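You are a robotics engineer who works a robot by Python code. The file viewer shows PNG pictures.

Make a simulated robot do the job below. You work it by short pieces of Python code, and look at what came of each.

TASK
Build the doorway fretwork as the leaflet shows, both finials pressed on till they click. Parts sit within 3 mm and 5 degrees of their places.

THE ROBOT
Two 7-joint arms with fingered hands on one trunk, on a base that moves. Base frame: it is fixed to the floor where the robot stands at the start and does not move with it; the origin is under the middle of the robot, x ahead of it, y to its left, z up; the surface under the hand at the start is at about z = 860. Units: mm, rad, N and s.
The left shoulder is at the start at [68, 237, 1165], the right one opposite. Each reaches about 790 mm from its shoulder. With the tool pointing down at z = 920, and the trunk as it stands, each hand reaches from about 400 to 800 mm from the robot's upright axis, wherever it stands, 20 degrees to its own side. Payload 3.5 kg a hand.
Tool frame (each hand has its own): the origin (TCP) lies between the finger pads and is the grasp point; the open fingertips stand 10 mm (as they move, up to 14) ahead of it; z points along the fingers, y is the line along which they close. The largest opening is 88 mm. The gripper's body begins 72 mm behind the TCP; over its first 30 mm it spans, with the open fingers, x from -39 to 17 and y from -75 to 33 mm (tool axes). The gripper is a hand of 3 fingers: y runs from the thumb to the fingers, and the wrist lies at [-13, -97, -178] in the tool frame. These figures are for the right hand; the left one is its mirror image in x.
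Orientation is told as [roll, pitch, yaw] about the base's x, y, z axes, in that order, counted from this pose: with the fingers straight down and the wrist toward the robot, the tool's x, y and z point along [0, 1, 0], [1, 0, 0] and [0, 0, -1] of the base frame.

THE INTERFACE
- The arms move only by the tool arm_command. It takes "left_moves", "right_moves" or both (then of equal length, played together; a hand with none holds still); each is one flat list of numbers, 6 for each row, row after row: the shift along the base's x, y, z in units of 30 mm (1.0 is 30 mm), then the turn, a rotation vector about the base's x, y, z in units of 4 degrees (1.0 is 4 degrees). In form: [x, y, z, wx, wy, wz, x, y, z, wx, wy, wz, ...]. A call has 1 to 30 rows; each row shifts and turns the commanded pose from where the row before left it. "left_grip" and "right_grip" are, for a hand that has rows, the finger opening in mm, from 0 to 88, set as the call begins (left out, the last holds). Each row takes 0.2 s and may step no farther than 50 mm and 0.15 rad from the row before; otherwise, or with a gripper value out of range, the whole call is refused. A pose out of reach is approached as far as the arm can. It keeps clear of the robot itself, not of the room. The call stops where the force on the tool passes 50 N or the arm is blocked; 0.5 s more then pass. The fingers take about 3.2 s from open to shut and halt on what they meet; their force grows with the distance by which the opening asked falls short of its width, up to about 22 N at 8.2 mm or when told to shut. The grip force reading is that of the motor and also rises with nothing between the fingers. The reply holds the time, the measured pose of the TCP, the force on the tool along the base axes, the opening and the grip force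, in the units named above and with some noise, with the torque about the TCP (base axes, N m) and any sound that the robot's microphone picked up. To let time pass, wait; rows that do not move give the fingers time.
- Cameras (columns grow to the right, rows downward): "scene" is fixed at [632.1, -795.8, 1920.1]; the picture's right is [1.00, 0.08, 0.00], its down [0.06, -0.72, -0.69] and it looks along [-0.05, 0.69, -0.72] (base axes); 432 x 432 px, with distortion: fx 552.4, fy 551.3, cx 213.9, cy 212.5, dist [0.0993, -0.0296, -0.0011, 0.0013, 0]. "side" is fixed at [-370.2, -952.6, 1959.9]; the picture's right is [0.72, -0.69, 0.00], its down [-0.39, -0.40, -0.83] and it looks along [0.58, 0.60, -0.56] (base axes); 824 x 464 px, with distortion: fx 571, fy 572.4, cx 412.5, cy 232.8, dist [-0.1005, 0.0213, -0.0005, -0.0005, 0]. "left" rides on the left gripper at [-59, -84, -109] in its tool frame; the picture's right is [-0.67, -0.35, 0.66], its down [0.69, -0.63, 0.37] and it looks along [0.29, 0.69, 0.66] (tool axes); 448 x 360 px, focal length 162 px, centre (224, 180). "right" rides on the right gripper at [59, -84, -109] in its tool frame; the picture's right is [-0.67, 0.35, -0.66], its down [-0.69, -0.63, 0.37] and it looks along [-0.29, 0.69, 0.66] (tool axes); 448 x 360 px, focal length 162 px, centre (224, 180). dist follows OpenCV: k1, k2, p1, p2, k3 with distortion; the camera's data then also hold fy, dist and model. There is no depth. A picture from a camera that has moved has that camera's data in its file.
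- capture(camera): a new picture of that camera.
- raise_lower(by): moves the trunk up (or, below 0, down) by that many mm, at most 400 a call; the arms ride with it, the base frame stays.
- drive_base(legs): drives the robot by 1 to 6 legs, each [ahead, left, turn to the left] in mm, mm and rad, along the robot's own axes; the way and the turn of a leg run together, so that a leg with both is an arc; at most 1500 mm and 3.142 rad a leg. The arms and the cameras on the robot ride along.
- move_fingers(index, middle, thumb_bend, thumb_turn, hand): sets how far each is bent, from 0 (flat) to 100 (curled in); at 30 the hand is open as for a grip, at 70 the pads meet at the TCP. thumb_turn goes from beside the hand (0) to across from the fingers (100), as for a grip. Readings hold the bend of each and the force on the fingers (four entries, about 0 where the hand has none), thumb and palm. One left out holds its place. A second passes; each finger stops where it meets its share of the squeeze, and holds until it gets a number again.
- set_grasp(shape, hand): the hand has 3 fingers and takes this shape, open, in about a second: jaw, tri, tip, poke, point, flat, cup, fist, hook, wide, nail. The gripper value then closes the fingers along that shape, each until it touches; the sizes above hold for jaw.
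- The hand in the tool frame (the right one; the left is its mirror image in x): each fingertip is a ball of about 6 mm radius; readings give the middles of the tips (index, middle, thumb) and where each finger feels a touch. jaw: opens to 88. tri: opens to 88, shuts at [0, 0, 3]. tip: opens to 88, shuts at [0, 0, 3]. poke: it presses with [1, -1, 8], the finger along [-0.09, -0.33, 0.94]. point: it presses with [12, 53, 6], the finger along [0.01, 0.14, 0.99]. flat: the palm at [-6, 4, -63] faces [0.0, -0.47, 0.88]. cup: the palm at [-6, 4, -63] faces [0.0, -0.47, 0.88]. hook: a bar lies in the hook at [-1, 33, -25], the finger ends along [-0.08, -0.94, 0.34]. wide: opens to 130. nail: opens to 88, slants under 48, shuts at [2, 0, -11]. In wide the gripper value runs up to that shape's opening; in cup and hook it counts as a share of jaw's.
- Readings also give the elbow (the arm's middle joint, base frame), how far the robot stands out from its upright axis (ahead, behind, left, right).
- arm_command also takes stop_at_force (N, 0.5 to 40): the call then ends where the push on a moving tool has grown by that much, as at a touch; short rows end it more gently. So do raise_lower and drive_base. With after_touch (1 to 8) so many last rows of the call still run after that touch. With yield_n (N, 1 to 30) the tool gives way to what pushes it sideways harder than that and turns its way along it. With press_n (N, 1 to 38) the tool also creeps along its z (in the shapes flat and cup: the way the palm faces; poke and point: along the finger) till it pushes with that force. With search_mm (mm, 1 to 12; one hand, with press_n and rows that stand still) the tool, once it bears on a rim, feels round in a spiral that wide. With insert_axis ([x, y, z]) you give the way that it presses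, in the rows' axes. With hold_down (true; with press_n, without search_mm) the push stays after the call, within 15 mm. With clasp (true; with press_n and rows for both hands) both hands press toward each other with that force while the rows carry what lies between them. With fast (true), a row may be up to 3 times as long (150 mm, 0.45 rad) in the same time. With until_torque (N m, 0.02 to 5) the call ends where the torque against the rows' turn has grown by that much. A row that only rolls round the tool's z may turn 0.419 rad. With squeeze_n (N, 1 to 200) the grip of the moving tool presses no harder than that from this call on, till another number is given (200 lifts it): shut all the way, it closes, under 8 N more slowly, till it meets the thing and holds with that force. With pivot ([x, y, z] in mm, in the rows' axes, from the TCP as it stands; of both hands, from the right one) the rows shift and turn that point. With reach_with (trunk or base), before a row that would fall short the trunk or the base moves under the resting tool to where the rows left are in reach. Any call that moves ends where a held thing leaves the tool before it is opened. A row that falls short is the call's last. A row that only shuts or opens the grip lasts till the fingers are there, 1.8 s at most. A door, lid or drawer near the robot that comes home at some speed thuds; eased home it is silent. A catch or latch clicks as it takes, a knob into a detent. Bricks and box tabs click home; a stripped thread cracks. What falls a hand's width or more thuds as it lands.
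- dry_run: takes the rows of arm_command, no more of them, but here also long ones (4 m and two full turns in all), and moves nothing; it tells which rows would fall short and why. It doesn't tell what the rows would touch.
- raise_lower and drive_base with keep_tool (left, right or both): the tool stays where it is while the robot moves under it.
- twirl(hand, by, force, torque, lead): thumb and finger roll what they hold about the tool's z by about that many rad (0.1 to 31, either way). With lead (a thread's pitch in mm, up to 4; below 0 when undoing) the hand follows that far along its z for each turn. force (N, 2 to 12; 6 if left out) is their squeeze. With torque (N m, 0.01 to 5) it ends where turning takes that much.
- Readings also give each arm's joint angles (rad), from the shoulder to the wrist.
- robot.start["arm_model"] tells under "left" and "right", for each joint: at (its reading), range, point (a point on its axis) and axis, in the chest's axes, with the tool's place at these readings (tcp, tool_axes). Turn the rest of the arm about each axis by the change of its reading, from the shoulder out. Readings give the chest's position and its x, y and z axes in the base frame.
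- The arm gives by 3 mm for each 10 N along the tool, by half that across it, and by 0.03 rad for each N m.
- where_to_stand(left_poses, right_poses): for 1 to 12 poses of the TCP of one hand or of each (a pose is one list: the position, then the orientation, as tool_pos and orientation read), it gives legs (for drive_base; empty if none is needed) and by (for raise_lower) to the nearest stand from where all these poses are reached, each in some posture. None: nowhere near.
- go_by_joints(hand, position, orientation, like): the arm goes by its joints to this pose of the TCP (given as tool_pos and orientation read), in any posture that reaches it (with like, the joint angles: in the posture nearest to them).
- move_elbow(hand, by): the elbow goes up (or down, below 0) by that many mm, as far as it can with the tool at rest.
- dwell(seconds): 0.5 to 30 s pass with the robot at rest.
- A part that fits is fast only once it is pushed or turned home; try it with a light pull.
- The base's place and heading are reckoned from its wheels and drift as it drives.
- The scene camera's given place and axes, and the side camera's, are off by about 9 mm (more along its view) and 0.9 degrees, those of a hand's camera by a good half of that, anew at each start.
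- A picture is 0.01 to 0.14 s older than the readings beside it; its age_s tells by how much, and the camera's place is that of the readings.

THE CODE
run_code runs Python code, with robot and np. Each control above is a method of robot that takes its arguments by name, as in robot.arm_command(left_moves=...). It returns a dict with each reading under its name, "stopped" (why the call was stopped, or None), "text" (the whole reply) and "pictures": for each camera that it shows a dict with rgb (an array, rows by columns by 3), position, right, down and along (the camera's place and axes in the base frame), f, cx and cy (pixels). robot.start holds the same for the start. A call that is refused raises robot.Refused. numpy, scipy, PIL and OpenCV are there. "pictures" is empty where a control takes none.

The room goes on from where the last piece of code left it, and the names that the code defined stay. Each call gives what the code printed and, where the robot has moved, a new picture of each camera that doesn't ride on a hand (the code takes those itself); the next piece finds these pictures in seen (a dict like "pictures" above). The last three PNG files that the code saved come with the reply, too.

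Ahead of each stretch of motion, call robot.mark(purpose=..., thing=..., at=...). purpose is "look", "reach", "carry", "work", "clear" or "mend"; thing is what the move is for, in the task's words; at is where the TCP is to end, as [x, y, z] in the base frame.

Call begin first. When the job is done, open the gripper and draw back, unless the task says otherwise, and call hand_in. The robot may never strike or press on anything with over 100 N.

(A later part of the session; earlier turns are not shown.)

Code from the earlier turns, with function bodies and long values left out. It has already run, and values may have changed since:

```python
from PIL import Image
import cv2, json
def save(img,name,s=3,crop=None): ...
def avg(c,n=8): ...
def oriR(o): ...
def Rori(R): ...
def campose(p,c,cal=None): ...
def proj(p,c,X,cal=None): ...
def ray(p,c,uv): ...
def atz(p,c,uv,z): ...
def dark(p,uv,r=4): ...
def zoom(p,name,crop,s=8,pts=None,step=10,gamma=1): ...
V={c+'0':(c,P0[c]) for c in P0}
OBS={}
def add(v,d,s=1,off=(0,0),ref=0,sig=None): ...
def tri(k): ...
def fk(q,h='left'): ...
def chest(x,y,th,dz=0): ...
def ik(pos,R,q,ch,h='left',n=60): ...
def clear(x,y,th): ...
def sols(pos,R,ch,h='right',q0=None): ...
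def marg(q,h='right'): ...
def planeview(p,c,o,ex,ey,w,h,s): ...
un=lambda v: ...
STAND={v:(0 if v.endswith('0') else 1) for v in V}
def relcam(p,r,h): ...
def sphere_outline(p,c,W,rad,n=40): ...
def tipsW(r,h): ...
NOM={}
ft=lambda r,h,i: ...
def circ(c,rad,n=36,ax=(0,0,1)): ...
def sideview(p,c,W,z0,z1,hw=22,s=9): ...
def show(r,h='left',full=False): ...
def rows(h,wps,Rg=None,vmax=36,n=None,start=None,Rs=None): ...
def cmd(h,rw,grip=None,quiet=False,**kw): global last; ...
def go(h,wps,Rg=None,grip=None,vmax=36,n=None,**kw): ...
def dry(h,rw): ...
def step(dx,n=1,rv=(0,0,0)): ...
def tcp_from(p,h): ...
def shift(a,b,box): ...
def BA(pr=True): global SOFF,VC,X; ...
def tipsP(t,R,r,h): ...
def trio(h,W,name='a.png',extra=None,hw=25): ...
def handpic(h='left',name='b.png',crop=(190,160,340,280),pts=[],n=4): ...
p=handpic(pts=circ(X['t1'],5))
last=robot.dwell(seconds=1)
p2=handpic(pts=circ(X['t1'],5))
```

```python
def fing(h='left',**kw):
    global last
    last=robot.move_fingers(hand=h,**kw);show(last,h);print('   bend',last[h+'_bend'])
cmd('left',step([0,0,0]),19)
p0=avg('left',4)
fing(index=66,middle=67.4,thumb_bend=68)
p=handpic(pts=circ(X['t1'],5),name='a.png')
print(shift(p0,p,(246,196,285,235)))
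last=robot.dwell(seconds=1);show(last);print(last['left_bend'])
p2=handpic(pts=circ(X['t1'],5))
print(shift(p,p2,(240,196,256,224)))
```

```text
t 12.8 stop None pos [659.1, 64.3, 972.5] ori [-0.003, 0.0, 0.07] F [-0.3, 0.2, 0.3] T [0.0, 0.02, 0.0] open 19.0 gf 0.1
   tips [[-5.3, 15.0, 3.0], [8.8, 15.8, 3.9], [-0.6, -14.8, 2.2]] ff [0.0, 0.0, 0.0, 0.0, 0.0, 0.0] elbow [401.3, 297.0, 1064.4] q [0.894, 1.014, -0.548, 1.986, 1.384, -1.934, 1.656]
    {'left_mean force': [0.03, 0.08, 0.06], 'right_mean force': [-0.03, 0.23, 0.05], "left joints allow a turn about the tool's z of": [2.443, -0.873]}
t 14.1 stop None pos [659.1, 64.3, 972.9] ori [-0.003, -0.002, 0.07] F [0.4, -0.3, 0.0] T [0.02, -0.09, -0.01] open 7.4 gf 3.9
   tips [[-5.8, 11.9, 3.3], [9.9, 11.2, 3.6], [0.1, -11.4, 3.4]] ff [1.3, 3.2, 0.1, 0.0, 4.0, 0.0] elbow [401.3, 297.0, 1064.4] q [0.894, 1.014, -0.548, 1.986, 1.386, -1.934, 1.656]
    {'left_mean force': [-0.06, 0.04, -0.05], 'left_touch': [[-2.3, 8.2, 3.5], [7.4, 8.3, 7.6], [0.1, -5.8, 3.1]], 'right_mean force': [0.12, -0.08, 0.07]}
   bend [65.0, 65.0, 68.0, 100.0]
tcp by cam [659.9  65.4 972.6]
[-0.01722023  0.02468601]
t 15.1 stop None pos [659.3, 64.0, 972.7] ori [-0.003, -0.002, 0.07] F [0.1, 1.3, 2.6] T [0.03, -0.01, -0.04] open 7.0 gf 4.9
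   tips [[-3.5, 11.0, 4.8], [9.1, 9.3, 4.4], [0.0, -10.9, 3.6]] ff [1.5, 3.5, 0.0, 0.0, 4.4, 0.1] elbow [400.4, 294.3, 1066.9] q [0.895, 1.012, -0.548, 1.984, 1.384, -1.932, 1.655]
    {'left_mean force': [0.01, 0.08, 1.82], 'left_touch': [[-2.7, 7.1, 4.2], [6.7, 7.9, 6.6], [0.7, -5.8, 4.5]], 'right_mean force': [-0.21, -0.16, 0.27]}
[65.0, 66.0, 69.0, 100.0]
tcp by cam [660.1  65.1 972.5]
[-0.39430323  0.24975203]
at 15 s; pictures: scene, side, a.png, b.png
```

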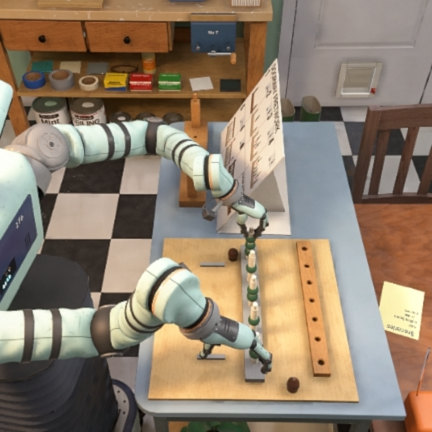

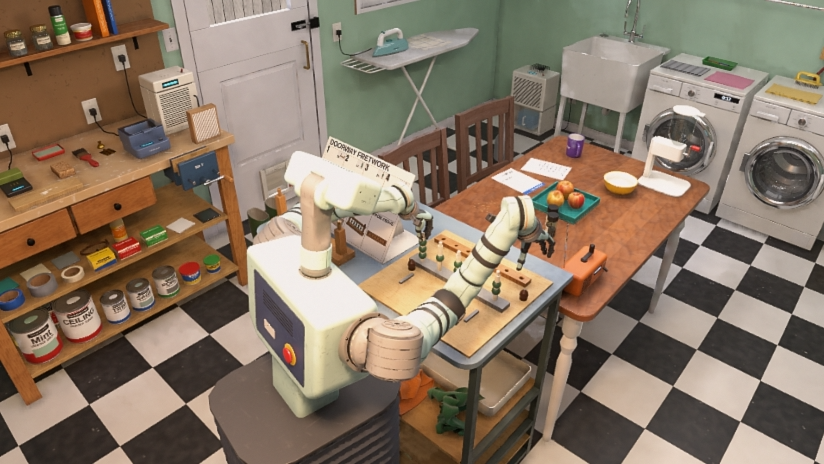

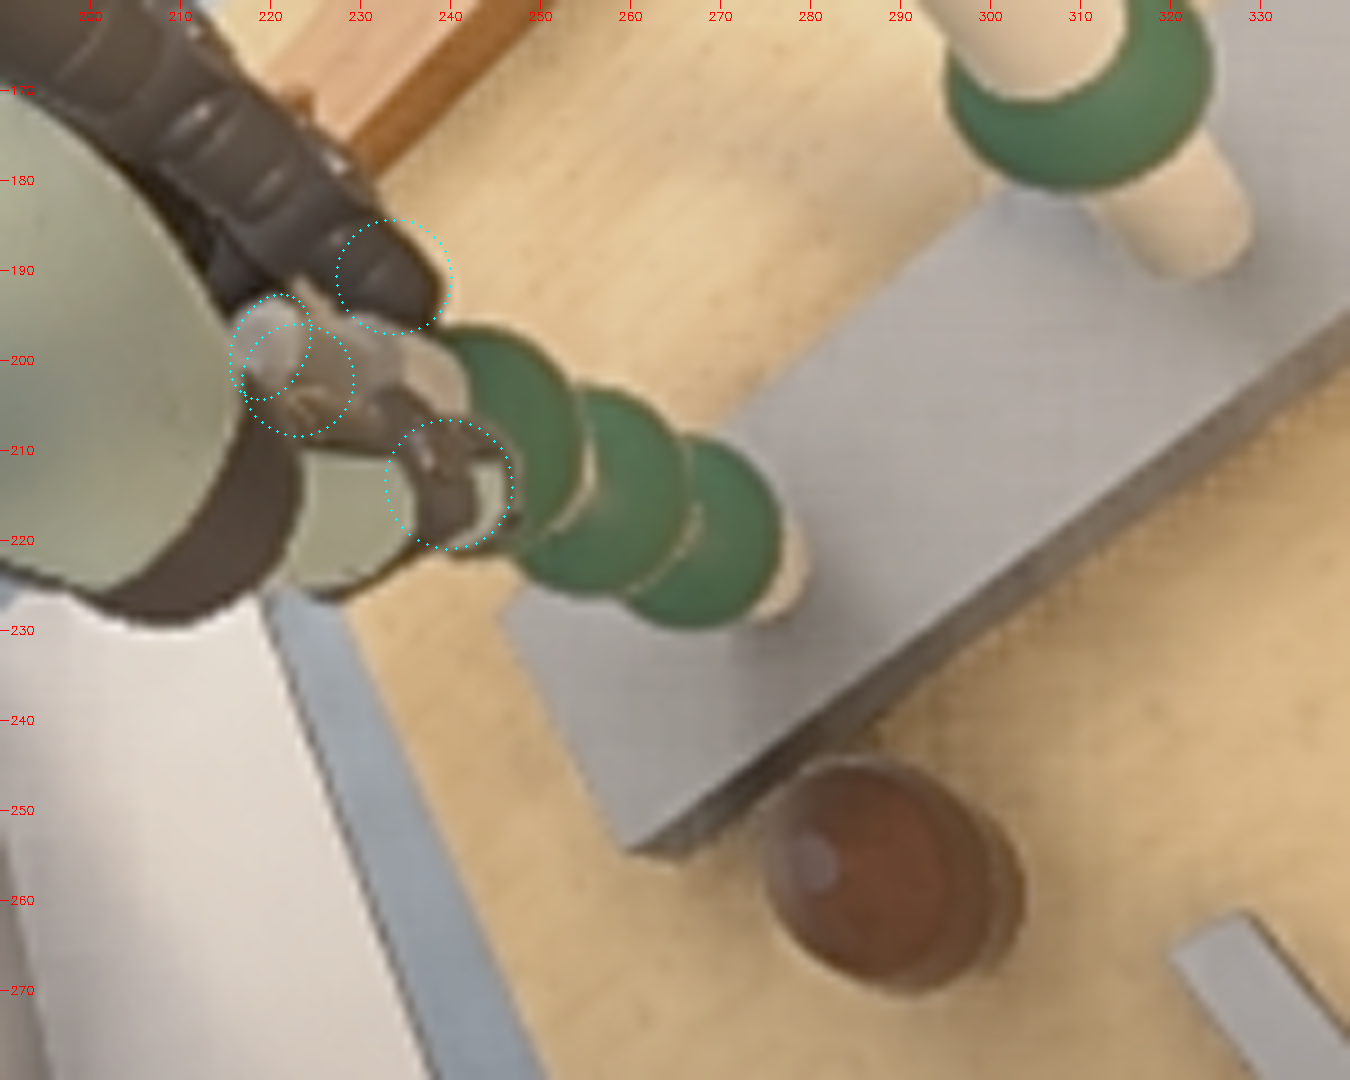

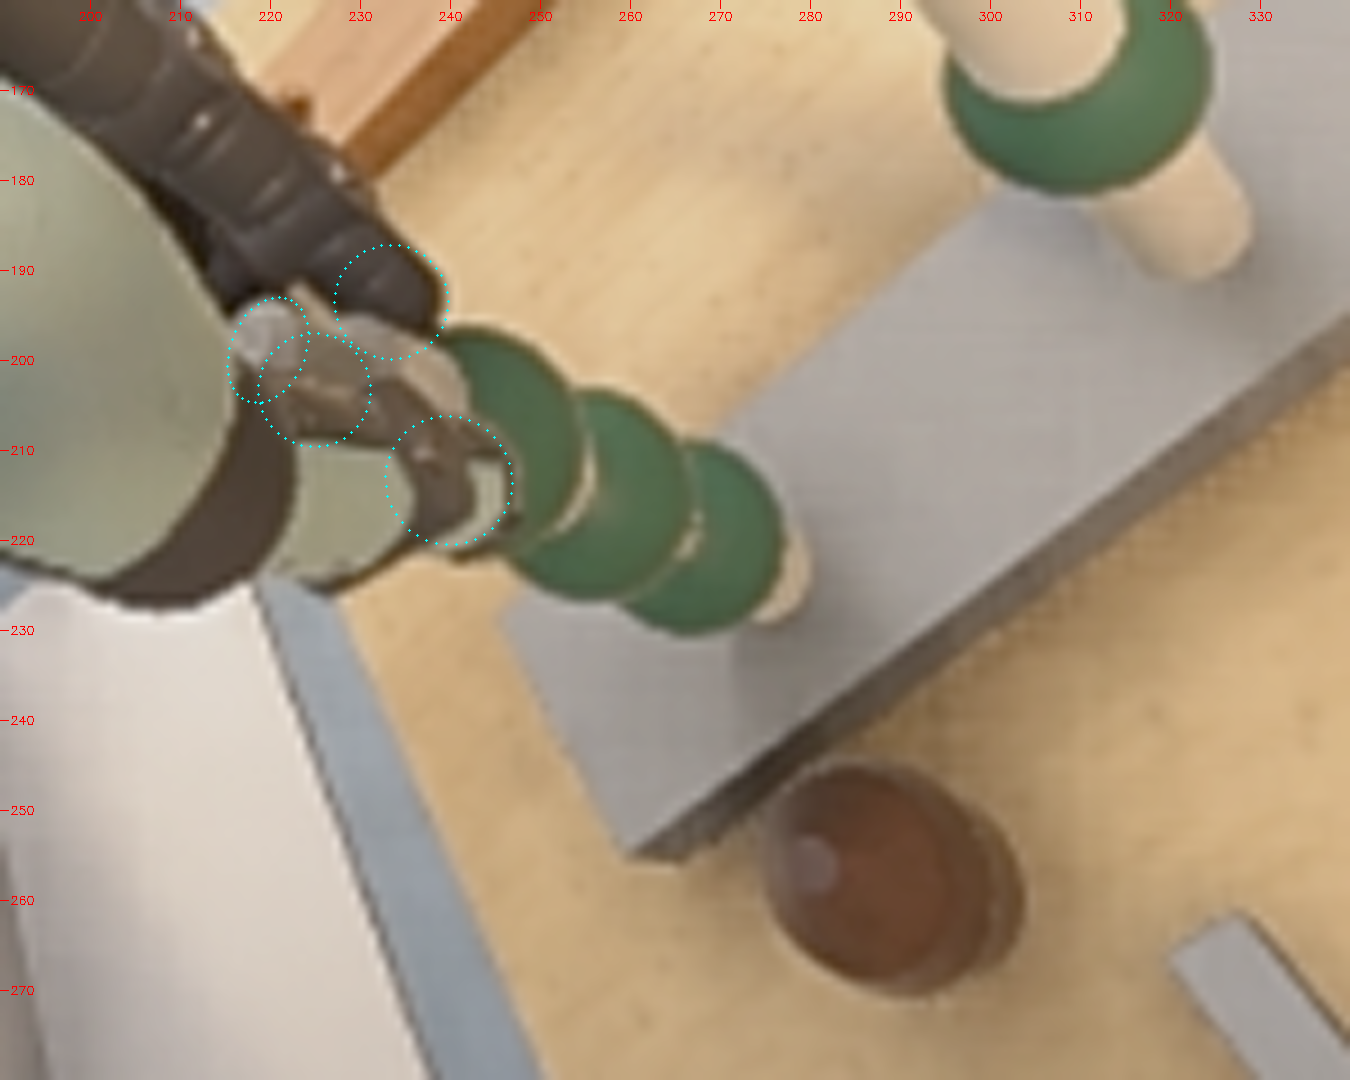

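```python
robot.mark(purpose='carry',thing='three-bead spindle',at=[490,427,972])
PGRIP=p2
cmd('left',np.vstack([step([0,0,8],2),step([0,0,27],3)]))
p=handpic(pts=[])
trio('left',X['t1']-[0,0,20],hw=35);
```

```text
t 16.4 stop None pos [658.7, 66.0, 1008.0] ori [-0.003, -0.002, 0.07] F [0.0, 0.2, -0.4] T [0.01, 0.01, 0.03] open 6.9 gf 4.1
   tips [[-3.5, 11.0, 4.8], [9.1, 9.3, 4.4], [0.0, -10.9, 3.6]] ff [1.5, 3.2, 0.0, 0.1, 4.0, 0.1] elbow [408.0, 295.7, 1088.7] q [0.976, 1.047, -0.541, 1.988, 1.503, -2.002, 1.696]
    {'left_touch': [[-1.9, 7.1, 3.9], [6.4, 5.5, 4.7], [1.3, -5.6, 4.2]], "left joints allow a turn about the tool's z of": [2.269, -0.873]}
tcp by cam [ 659.7   65.4 1007.8]
at 16 s; pictures: scene, side, b.png, a.png
```

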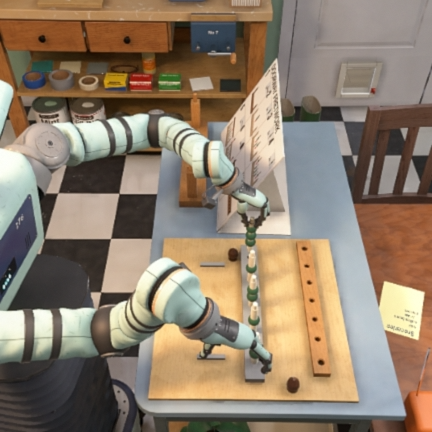

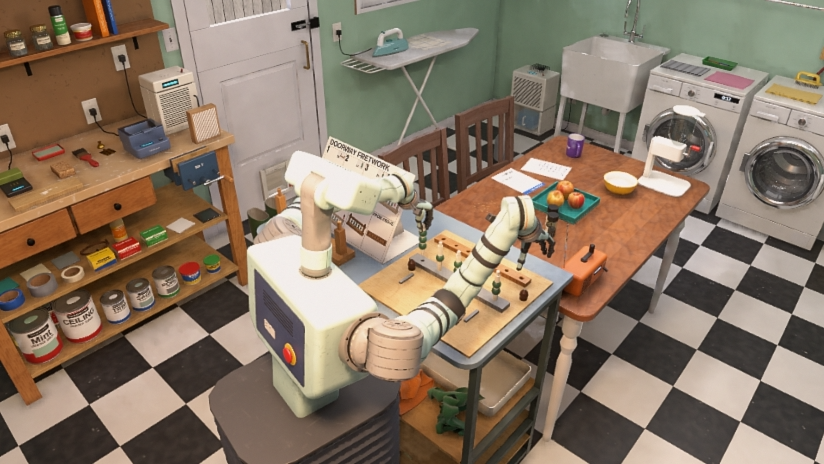

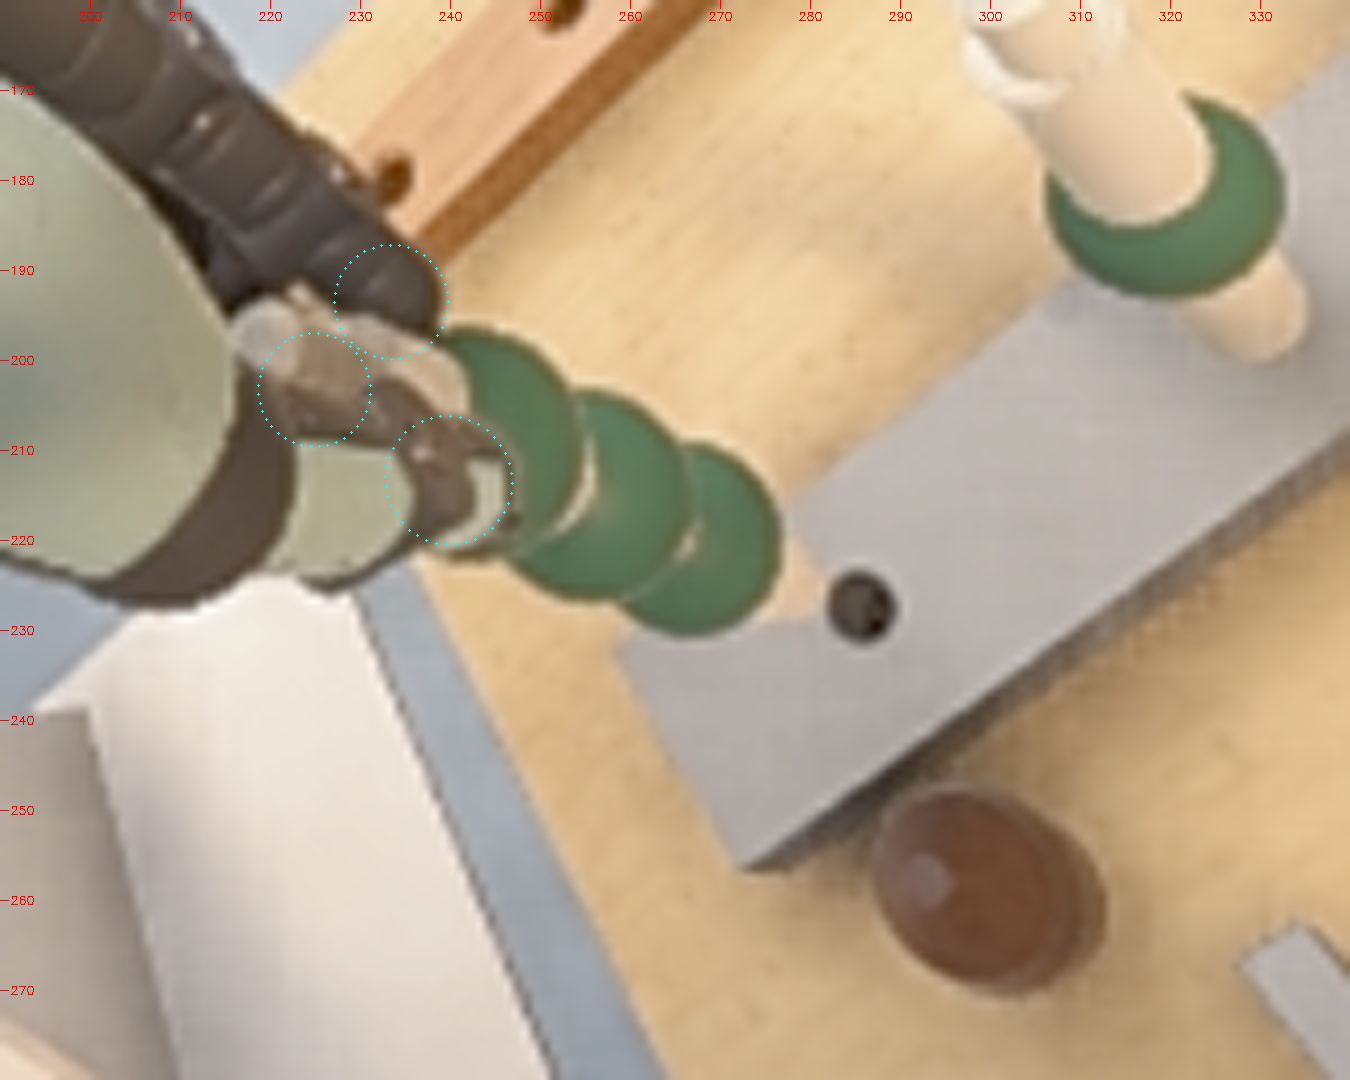

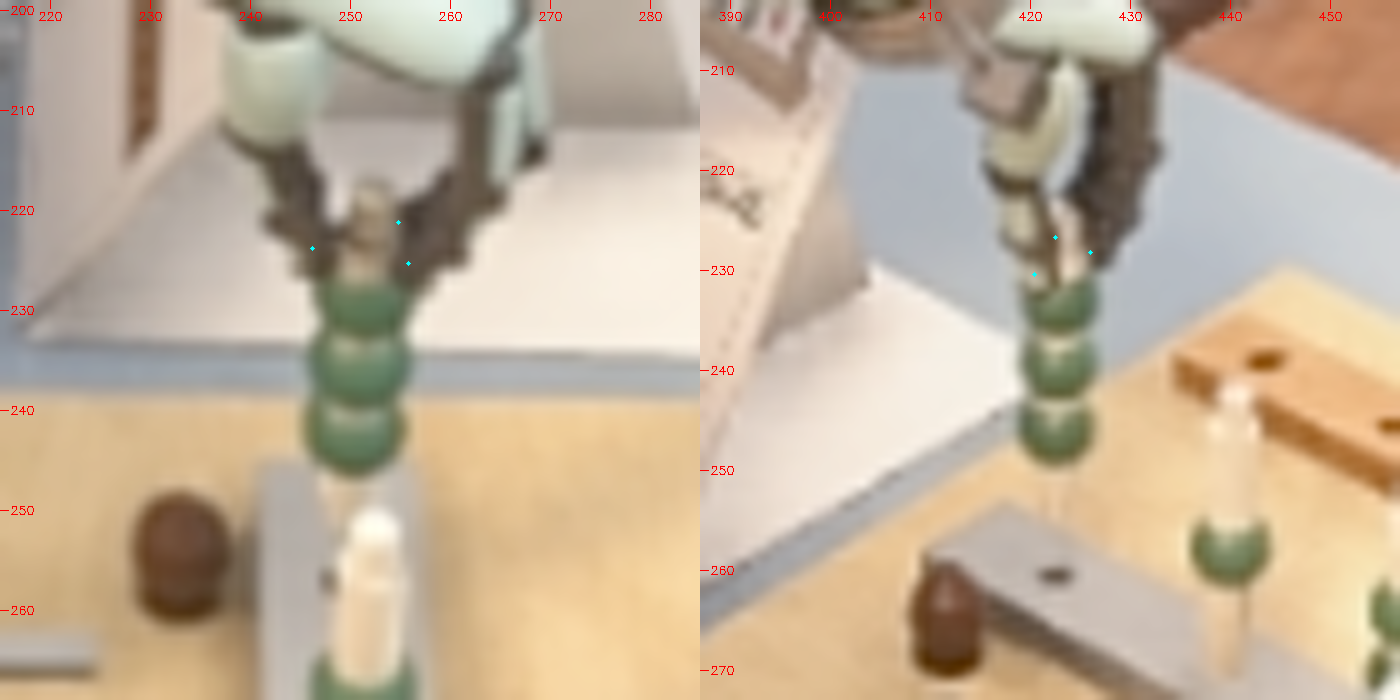

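```python
PREF=p;AIM=dark(p,(285.7,227.4),6.5);print(AIM,atz(p,'left',AIM,884.5))
def smooth(pts,k=2):
    pts=[np.array(q,float) for q in pts]
    for _ in range(k):
        o=[pts[0]]
        for i,(a,b) in enumerate(zip(pts[:-1],pts[1:])):
            if i>0:o.append(.75*a+.25*b)
            if i<len(pts)-2:o.append(.25*a+.75*b)
        pts=o+[pts[-1]]
    return pts[1:]
def path(h,wps,Rg=None,vmax=36,n=None): return rows(h,smooth([last[h+'_tool_pos']]+wps),Rg,vmax,n)
rw=path('left',[[610,115,1080],[550,220,1125],[520,330,1122],[491,425,1065],[490.2,427.8,1008]],vmax=36)
d_=robot.dry_run(left_moves=[float(x) for x in rw.ravel()])['text'];print(d_)
if d_.startswith('every'):
    cmd('left',rw)
    p=handpic(pts=[X[k] for k in('h1','h2','h3','h5','pR','pL')],crop=(180,100,400,330))
    PP=trio('left',X['h3']+[0,0,60],hw=35)
```

```text
[285.76649633 227.59412723] [659.97336203  67.16926912 884.5       ]
every row is in reach
left fingertips at the last pose, as now bent (base frame): [[502.0, 424.0, 1002.0], [500.0, 438.0, 1002.0], [479.0, 426.0, 1002.0]]
t 20.0 stop None pos [490.8, 426.6, 1006.5] ori [-0.003, -0.002, 0.07] F [0.0, -1.1, 0.1] T [0.01, 0.0, 0.02] open 6.9 gf 4.4
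   tips [[-3.5, 11.0, 4.8], [9.1, 9.3, 4.4], [0.0, -10.9, 3.6]] ff [1.4, 3.0, 0.1, 0.0, 4.2, 0.1] elbow [205.3, 348.1, 976.7] q [0.068, 0.873, 0.991, 1.883, 1.833, -2.29, 0.665]
    {'left_touch': [[-1.4, 7.0, 4.2], [6.4, 6.8, 4.6], [0.8, -6.1, 3.8]], "left joints allow a turn about the tool's z of": [1.396, -1.745]}
tcp by cam [ 490.   426.1 1007.7]
at 20 s; pictures: scene, side, b.png, a.png
```

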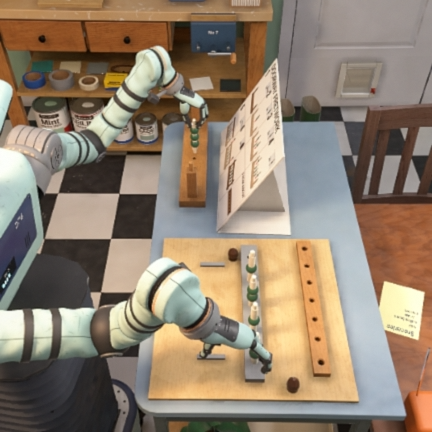

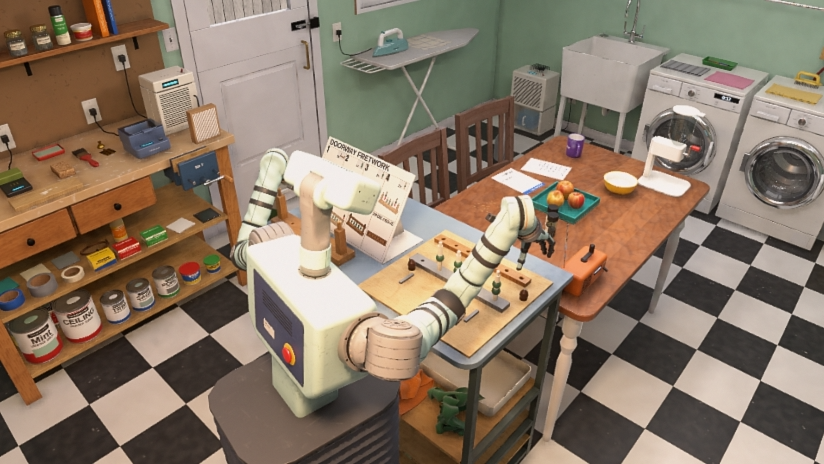

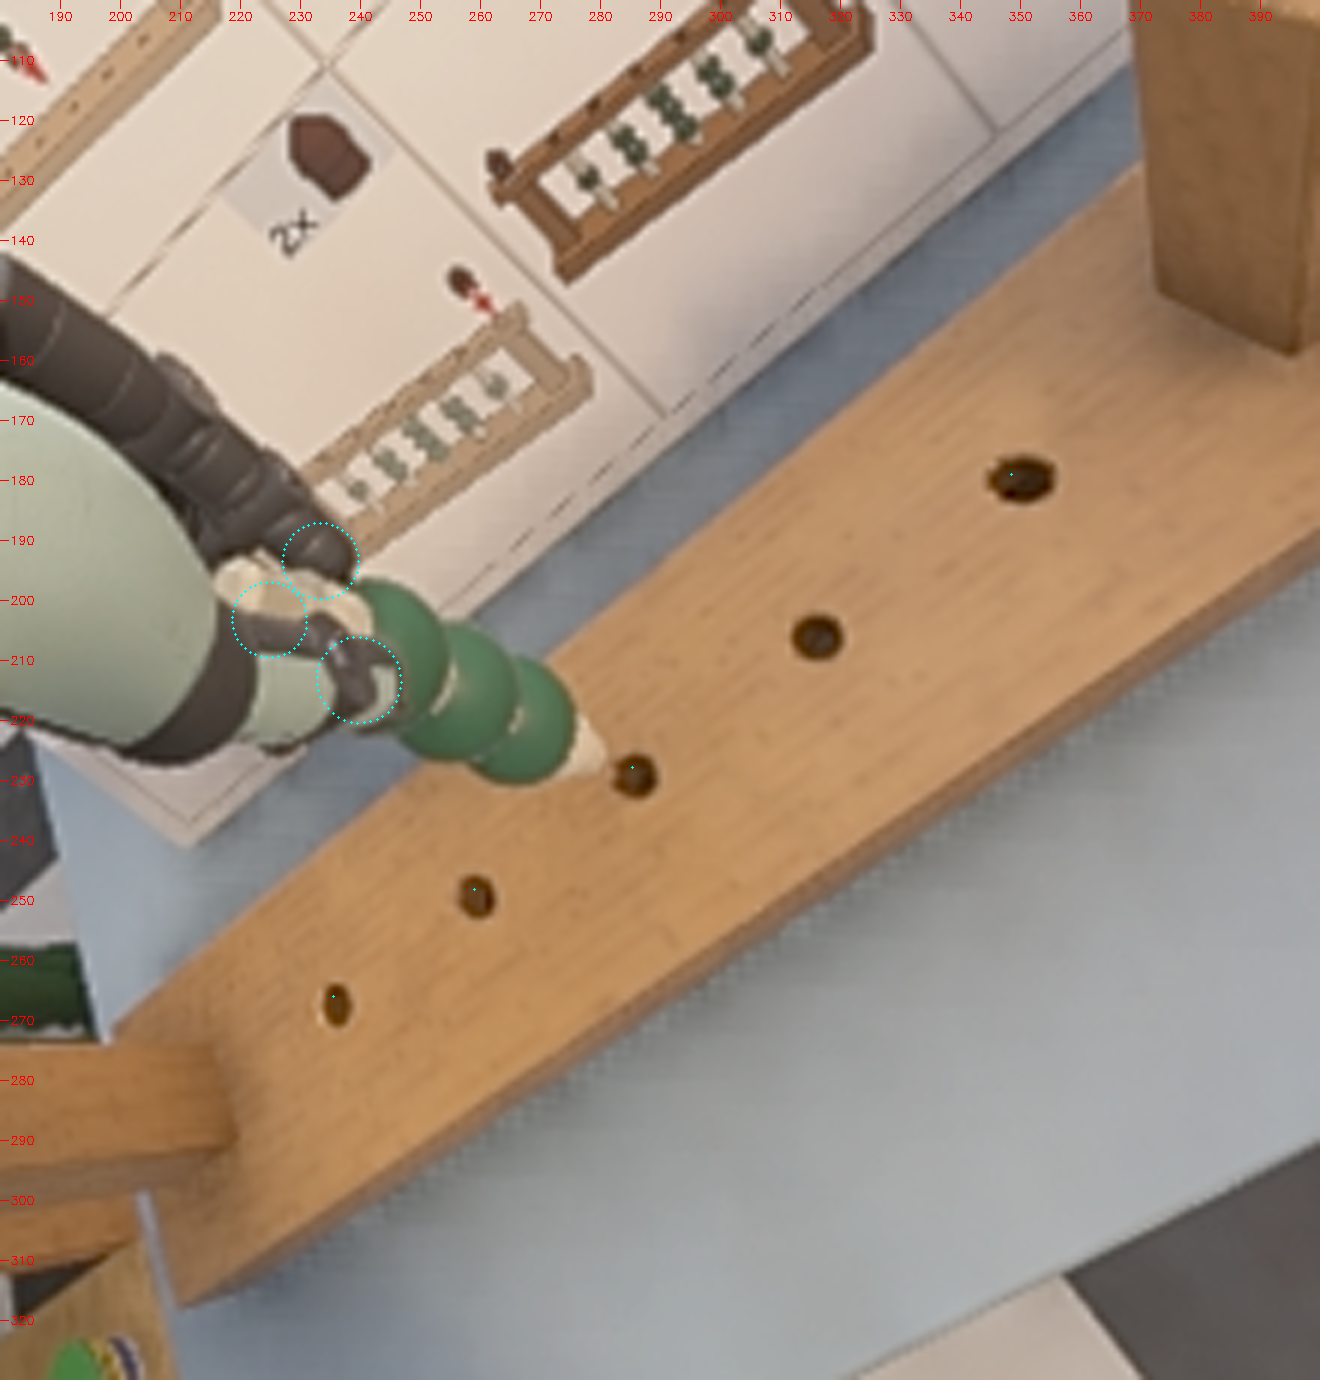

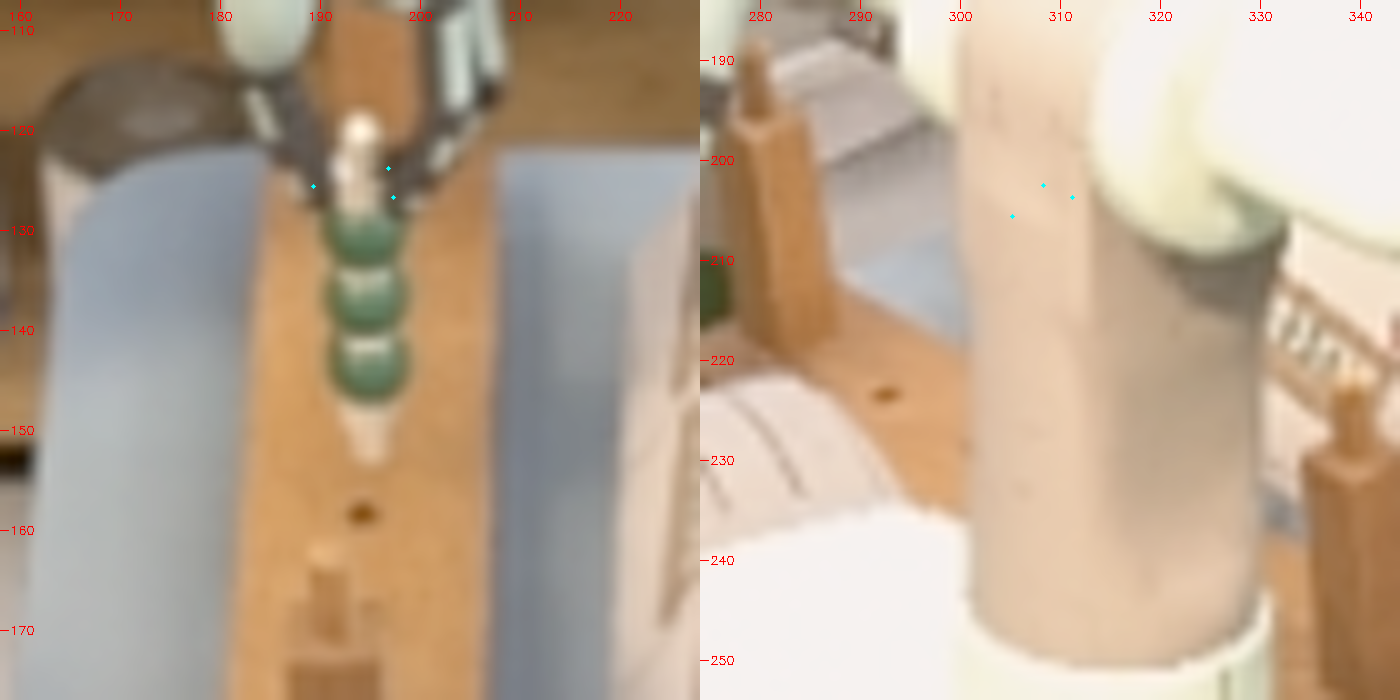

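```python
def green(p):
    im=p['rgb'].astype(np.float32);return np.clip(((im[...,1]-im[...,0])/(im[...,1]+im[...,0]+1)+.02)/.12,0,1)
def gshift(a,b,box=(235,190,290,238)):
    x0,y0,x1,y1=box
    return cv2.findTransformECC(green(a)[y0:y1,x0:x1],green(b)[y0:y1,x0:x1],np.eye(2,3,dtype=np.float32),cv2.MOTION_TRANSLATION)[1][:,2]
print('spindle shift in hand',gshift(PGRIP,PREF),gshift(PREF,p))
V['left4']=('left',p);STAND['left4']=1
add('left4',dict(h1=(337,1005),h2=(477,896),h3=(635,776),h4=(817,637),h5=(1022,479)),6,(180,100),sig=.2)
for k in('h1','h2','h3','h4','h5'): print(k,OBS[('left4',k)][0],dark(p,OBS[('left4',k)][0],8 if k=='h5' else 6))
V['left5']=('left',PREF);STAND['left5']=1
for k in('r2','r3','r4','r5','r6'): add('left5',{k:proj(PREF,'left',X[k])},ref=6,sig=.4)
add('left5',dict(bead2=(1166,195),kNL=(742,863)),9,(190,160))
add('left3',dict(t2=(841,414),t3=(1100,163),bead2=(917,510)),3,sig=.4)
BA('thp')
def corr(v):
    c,p=V[v];q=dict(p);t,R=campose(p,c,VC[v]);q['position']=t;q['right'],q['down'],q['along']=R.T;return q
for v in('left5','left4'): t,R=tcp_from(corr(v),'left');print(v,t.round(1),Rori(R).round(4))
a=atz(corr('left5'),'left',AIM,X['kNL'][2])-tcp_from(corr('left5'),'left')[0]
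b=atz(corr('left4'),'left',OBS[('left4','h3')][0],X['h3'][2])-tcp_from(corr('left4'),'left')[0]
print(a,b,b-a)
Image.fromarray(np.hstack([planeview(corr('left4'),'left',X[k]+[15,15,0],[0,-1,0],[-1,0,0],30,30,15) for k in('h4','h5')]+[planeview(corr('left5'),'left',atz(corr('left5'),'left',AIM,X['kNL'][2])+[15,15,0],[0,-1,0],[-1,0,0],30,30,15)])).save('a.png')
Image.fromarray(np.hstack([planeview(corr('right1'),'right',X[k]+[15,15,0],[0,-1,0],[-1,0,0],30,30,15) for k in('r4','r7')]+[planeview(corr('left2'),'left',X['r7']+[15,15,0],[0,-1,0],[-1,0,0],30,30,15)])).save('b.png')
```

```text
spindle shift in hand [-0.13410655  0.06324434] [-0.4057896 -0.4473982]
h1 [236.16666667 267.5       ] [236.20039923 267.50412686]
h2 [259.5        249.33333333] [259.57342449 249.54815696]
h3 [285.83333333 229.33333333] [285.9863193  229.43361884]
h4 [316.16666667 206.16666667] [316.31654999 206.30093341]
h5 [350.33333333 179.83333333] [350.51557813 180.02549866]
scene0 rms 0.2 [0. 0. 0. 0. 0. 0.] []
side0 rms 0.21 [0. 0. 0. 0. 0. 0.] []
left0 rms 0.19 [-0.1 -0.5 -0.2  0.1 -0.1 -0.6] []
right0 rms 0.21 [-0.  -0.2 -0.5  0.2  0.2  0.4] []
left1 rms 0.29 [-0.4 -0.2 -0.3 -0.5 -0.4  1. ] [('aNL', [-0.3, 1.1])]
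right1 rms 0.21 [-0.1 -0.3  0.5  0.2  0.  -0.2] []
left2 rms 0.2 [-0.1 -0.7  0.9  0.3  0.5  0.6] []
left3 rms 0.2 [-0.4  0.3 -0.2  0.   0.1 -0.5] []
left4 rms 0.05 [-0.2 -0.5  0.7  0.4 -0.3  0. ] []
left5 rms 0.13 [-0.1 -0.3 -0.5  0.5  0.  -0.3] []
tool left [0.1 0.8]
scene [ 3.6 -0.4 -9.7] [0.4  0.17 0.03]
side [1.1 0.8 3.6] [-0.07  0.07 -0.34]
left [-4.8  7.1  2.9] [0.03 0.2  0.14]
right [-1.3 -1.3  0.2] [0.19 0.21 0.18]
stand [-2.1626  1.1901  0.0002]
h1 [483.2 528.7 884.1] [0.9 1.3 1.1]
h2 [486.6 478.8 884.1] [0.8 1.1 1.1]
h3 [489.8 428.9 884.1] [0.8 1.  1. ]
h4 [492.9 378.5 884.2] [0.8 0.9 1. ]
h5 [496.2 328.5 884.2] [0.7 0.8 1. ]
pL [ 479.6  582.4 1001.5] [1.2 2.8 1.6]
pR [ 499.6  273.6 1001.5] [1.  1.2 1.6]
t1 [659.7  66.2 988.1] [0.6 0.6 0.7]
t2 [664.7  -3.1 988.2] [0.6 0.5 0.7]
t3 [669.1 -72.6 988.3] [0.6 0.6 0.7]
t4 [ 673.4 -142.4  988.3] [0.6 0.6 0.7]
t5 [ 678.  -212.2  988.2] [0.7 0.6 0.7]
left5 [ 659.7   65.1 1008.4] [-0.0033 -0.0005  0.0671]
left4 [ 490.9  426.2 1007.5] [-0.0042 -0.0029  0.0667]
[   0.69804849    1.85219619 -123.94374614] [  -1.18217257    2.88611415 -123.42255483] [-1.88022106  1.03391796  0.52119131]
at 20 s; pictures: a.png, b.png
```

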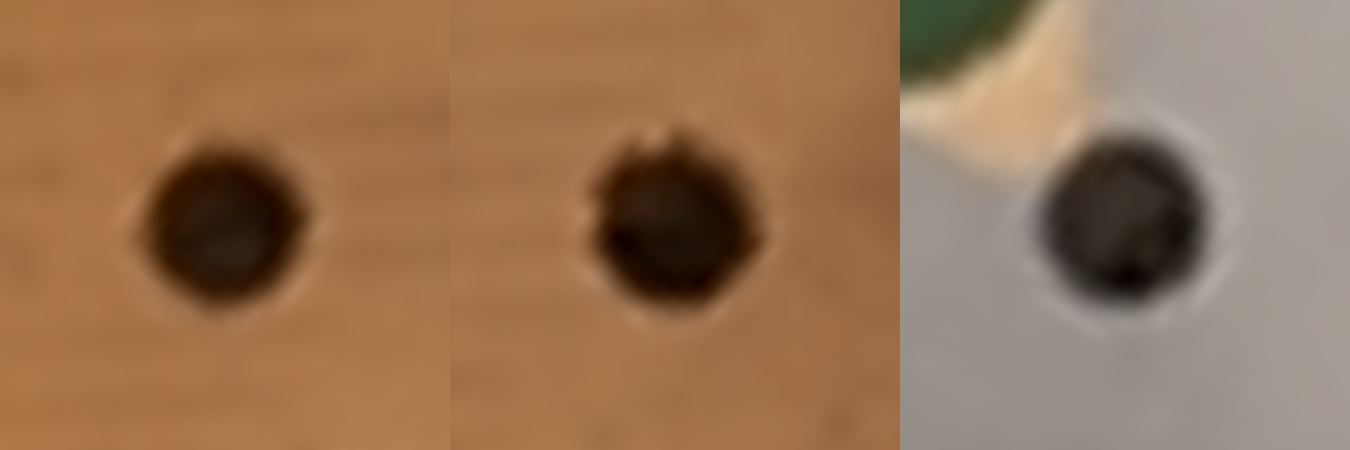

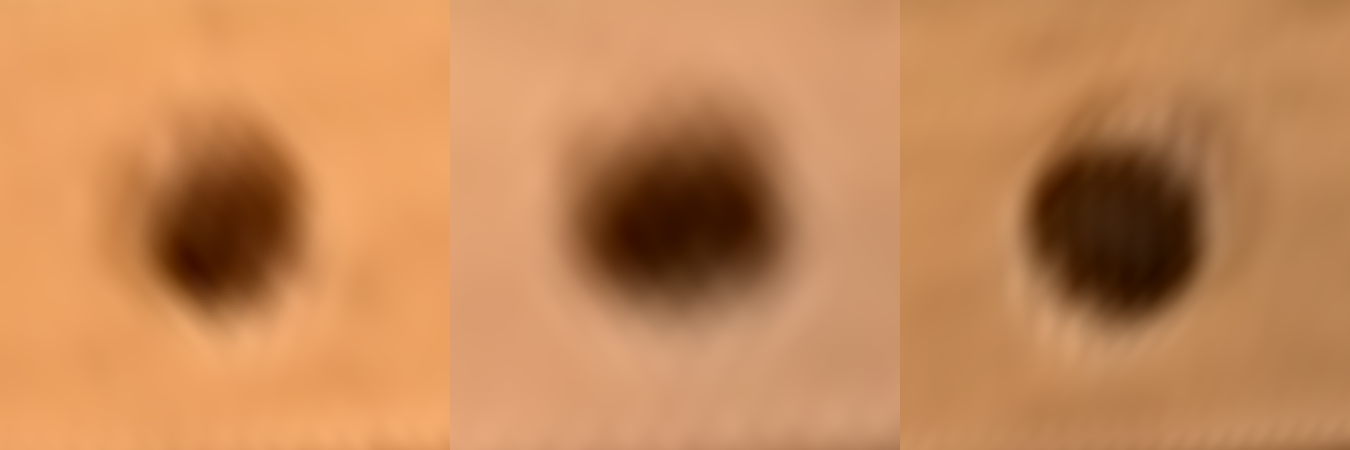

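```python
cmd('left',step([-2.2,1.1,-18],3))
def spindle_model(xy=(1.3,0.2),zs=88):
    return np.vstack([circ([xy[0],xy[1],zs],7.5),circ([xy[0],xy[1],zs+12.5],5)])
def beadpts(p,W,nb):
    zs={1:[0],2:[-11.7,11.7],3:[-23.4,0,23.4]}[nb]
    return sum([sphere_outline(p,'left',np.array(W)+[0,0,z],12.3,60) for z in zs],[])
p=avg('left',4);t,R=tcp_from(p,'left');print(t)
def holefix(p,ks):
    e=[]
    for k in ks:
        uv=dark(p,proj(p,'left',X[k]),8 if proj(p,'left',X[k])[0]>300 else 6);e.append(atz(p,'left',uv,X[k][2])-X[k]);print(k,e[-1].round(2))
    return np.mean(e,0)
e=holefix(p,['h2','h4'])
print('hole in tool',R.T@(X['h3']+e-t))
zoom(p,'b.png',(210,185,300,245),15,pts=beadpts(NOM['left'],[1.3,.2,42.3],3)+list(proj(NOM['left'],'left',spindle_model()))+list(proj(p,'left',circ(X['h3']+e,5.3))),gamma=.8)
zoom(PREF,'c.png',(210,185,300,245),15,pts=beadpts(NOM['left'],[1.3,.2,42.3],3)+list(proj(NOM['left'],'left',spindle_model())),gamma=.8)
ps=avg('scene');zoom(ps,'a.png',(175,115,215,170),16);
```

```text
t 20.9 stop None pos [489.1, 427.4, 988.2] ori [-0.003, -0.002, 0.07] F [-1.2, 0.2, -0.1] T [-0.02, 0.04, 0.01] open 6.9 gf 4.3
   tips [[-3.5, 11.0, 4.8], [9.1, 9.3, 4.4], [0.0, -10.9, 3.6]] ff [1.3, 3.3, 0.0, 0.0, 4.0, 0.0] elbow [207.2, 336.2, 966.9] q [0.07, 0.819, 0.991, 1.888, 1.78, -2.271, 0.613]
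    {'left_touch': [[-2.5, 6.7, 3.9], [7.4, 7.3, 5.9], [1.5, -5.8, 3.9]], "left joints allow a turn about the tool's z of": [1.396, -2.618]}
[489.06105889 426.51400495 989.82530762]
h2 [-0.98 -0.19  0.  ]
h4 [-0.57 -0.22  0.  ]
hole in tool [  2.47008267  -0.01322361 105.73591371]
at 21 s; pictures: scene, side, b.png, c.png, a.png
```

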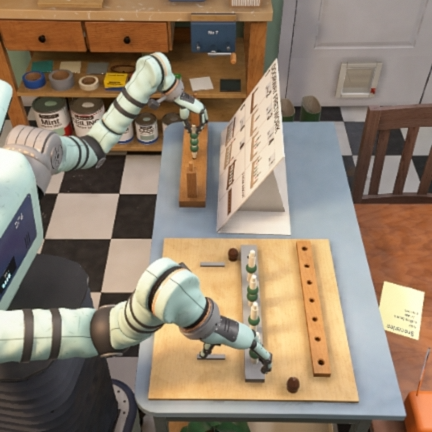

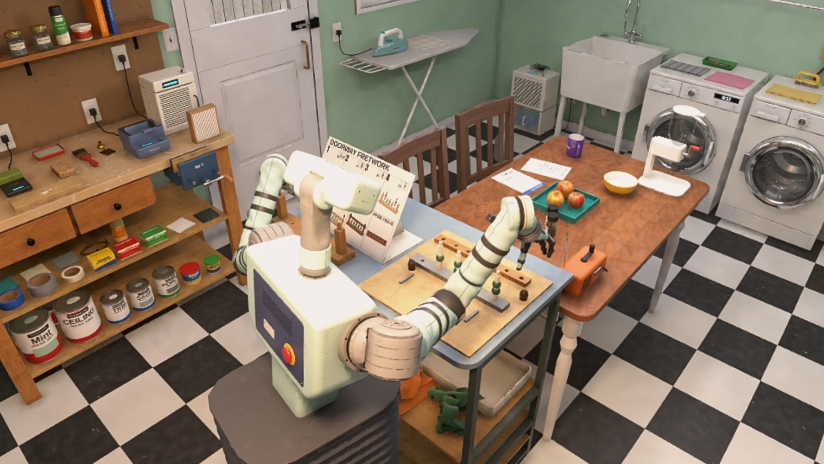

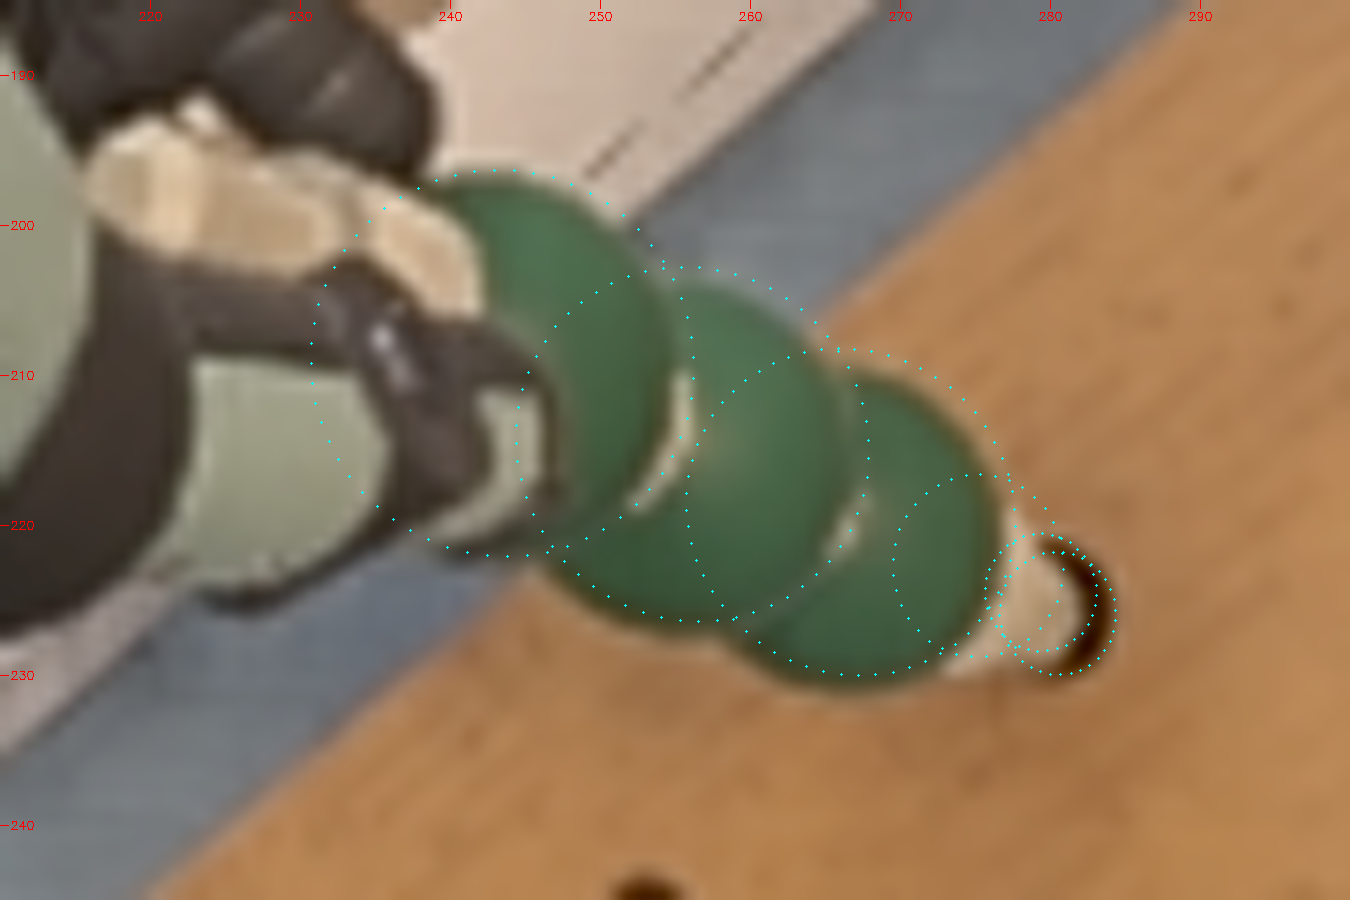

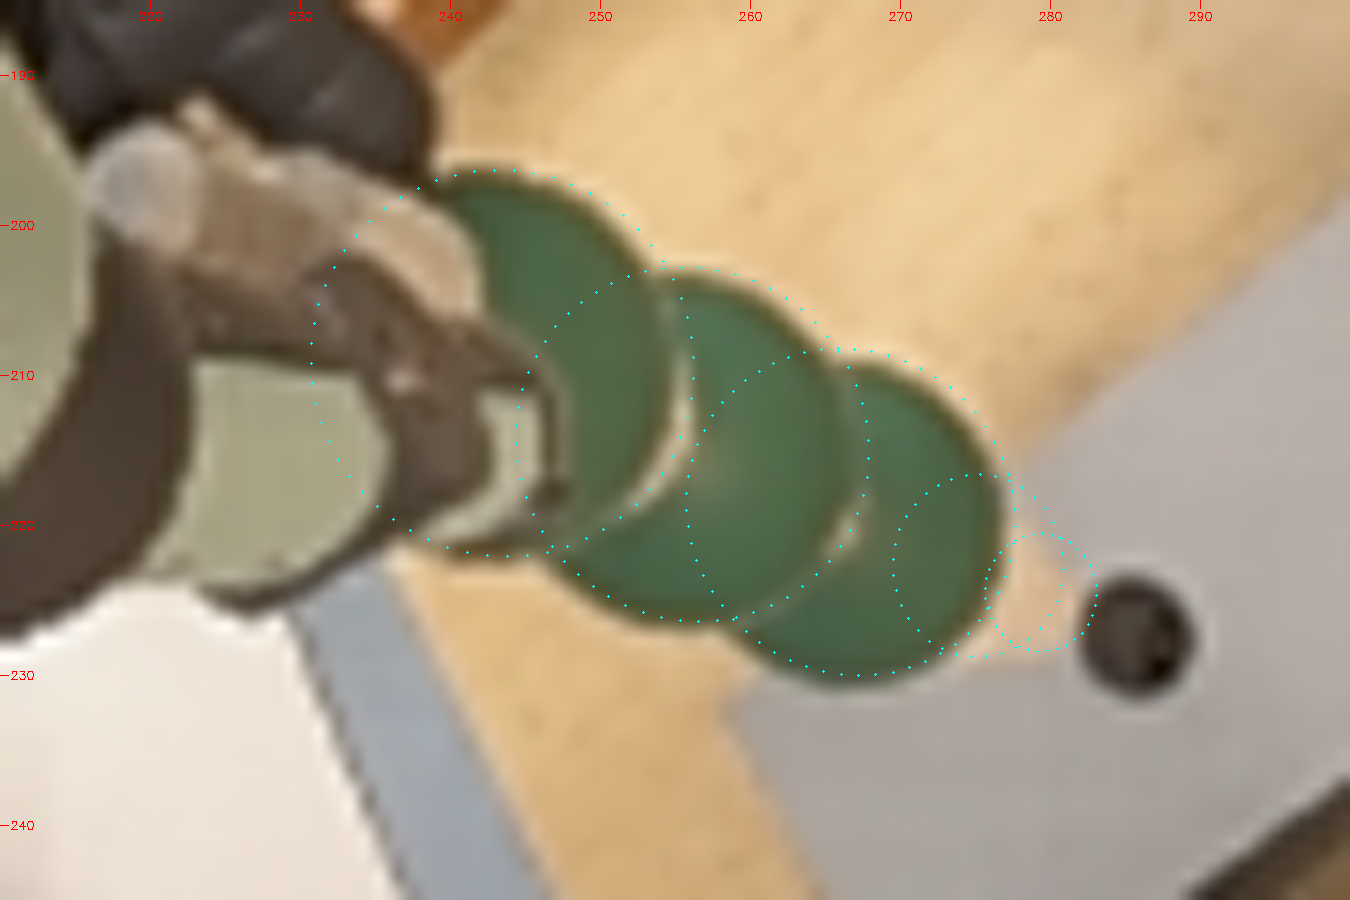

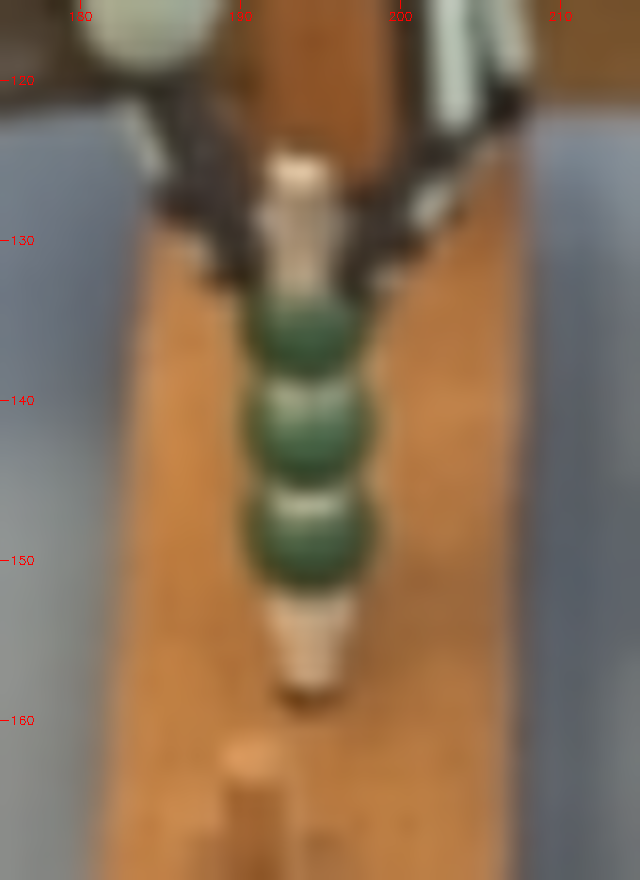

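```python
pb=p
cmd('left',step([-0.1,-0.2,-18.5],9),stop_at_force=2)
p=avg('left',4);t,R=tcp_from(p,'left');print(t,gshift(pb,p))
e=holefix(p,['h2','h4'])
print('hole in tool',R.T@(X['h3']+e-t))
zoom(p,'b.png',(210,185,300,245),15,pts=beadpts(NOM['left'],[1.3,.2,42.3],3)+list(proj(p,'left',circ(X['h3']+e,7.5))),gamma=.8)
ps=avg('scene');zoom(ps,'a.png',(175,115,215,170),16);
```

```text
t 23.3 stop stopped in row 9 (left hand): the force on the tool changed by as much as was asked; the commanded pose now lies on the row's line, as far along as the tool got pos [488.7, 427.9, 972.8] ori [-0.003, 0.0, 0.07] F [0.2, 0.7, -0.4] T [0.0, 0.01, -0.01] open 6.9 gf 3.9
   tips [[-3.5, 11.0, 4.8], [9.1, 9.3, 4.4], [0.0, -10.9, 3.6]] ff [1.3, 3.3, 0.0, 0.1, 4.2, 0.0] elbow [212.0, 327.4, 951.6] q [0.089, 0.766, 0.997, 1.887, 1.735, -2.271, 0.565]
    {'left_touch': [[-1.7, 7.7, 4.3], [6.5, 7.0, 4.9], [1.7, -6.2, 4.4]], "left joints allow a turn about the tool's z of": [1.396, -1.047], 'stopped in row 9 (left hand)': "the force on the tool changed by as much as was asked; the commanded pose now lies on the row's line, as far along as the tool got"}
[489.03033501 429.01585627 973.20261277] [ 0.4353648  -0.55727106]
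h2 [-1.78  0.95  0.  ]
h4 [-1.19  1.06  0.  ]
hole in tool [ 1.20096922 -0.64238497 89.11651434]
at 23 s; pictures: scene, side, b.png, a.png
```

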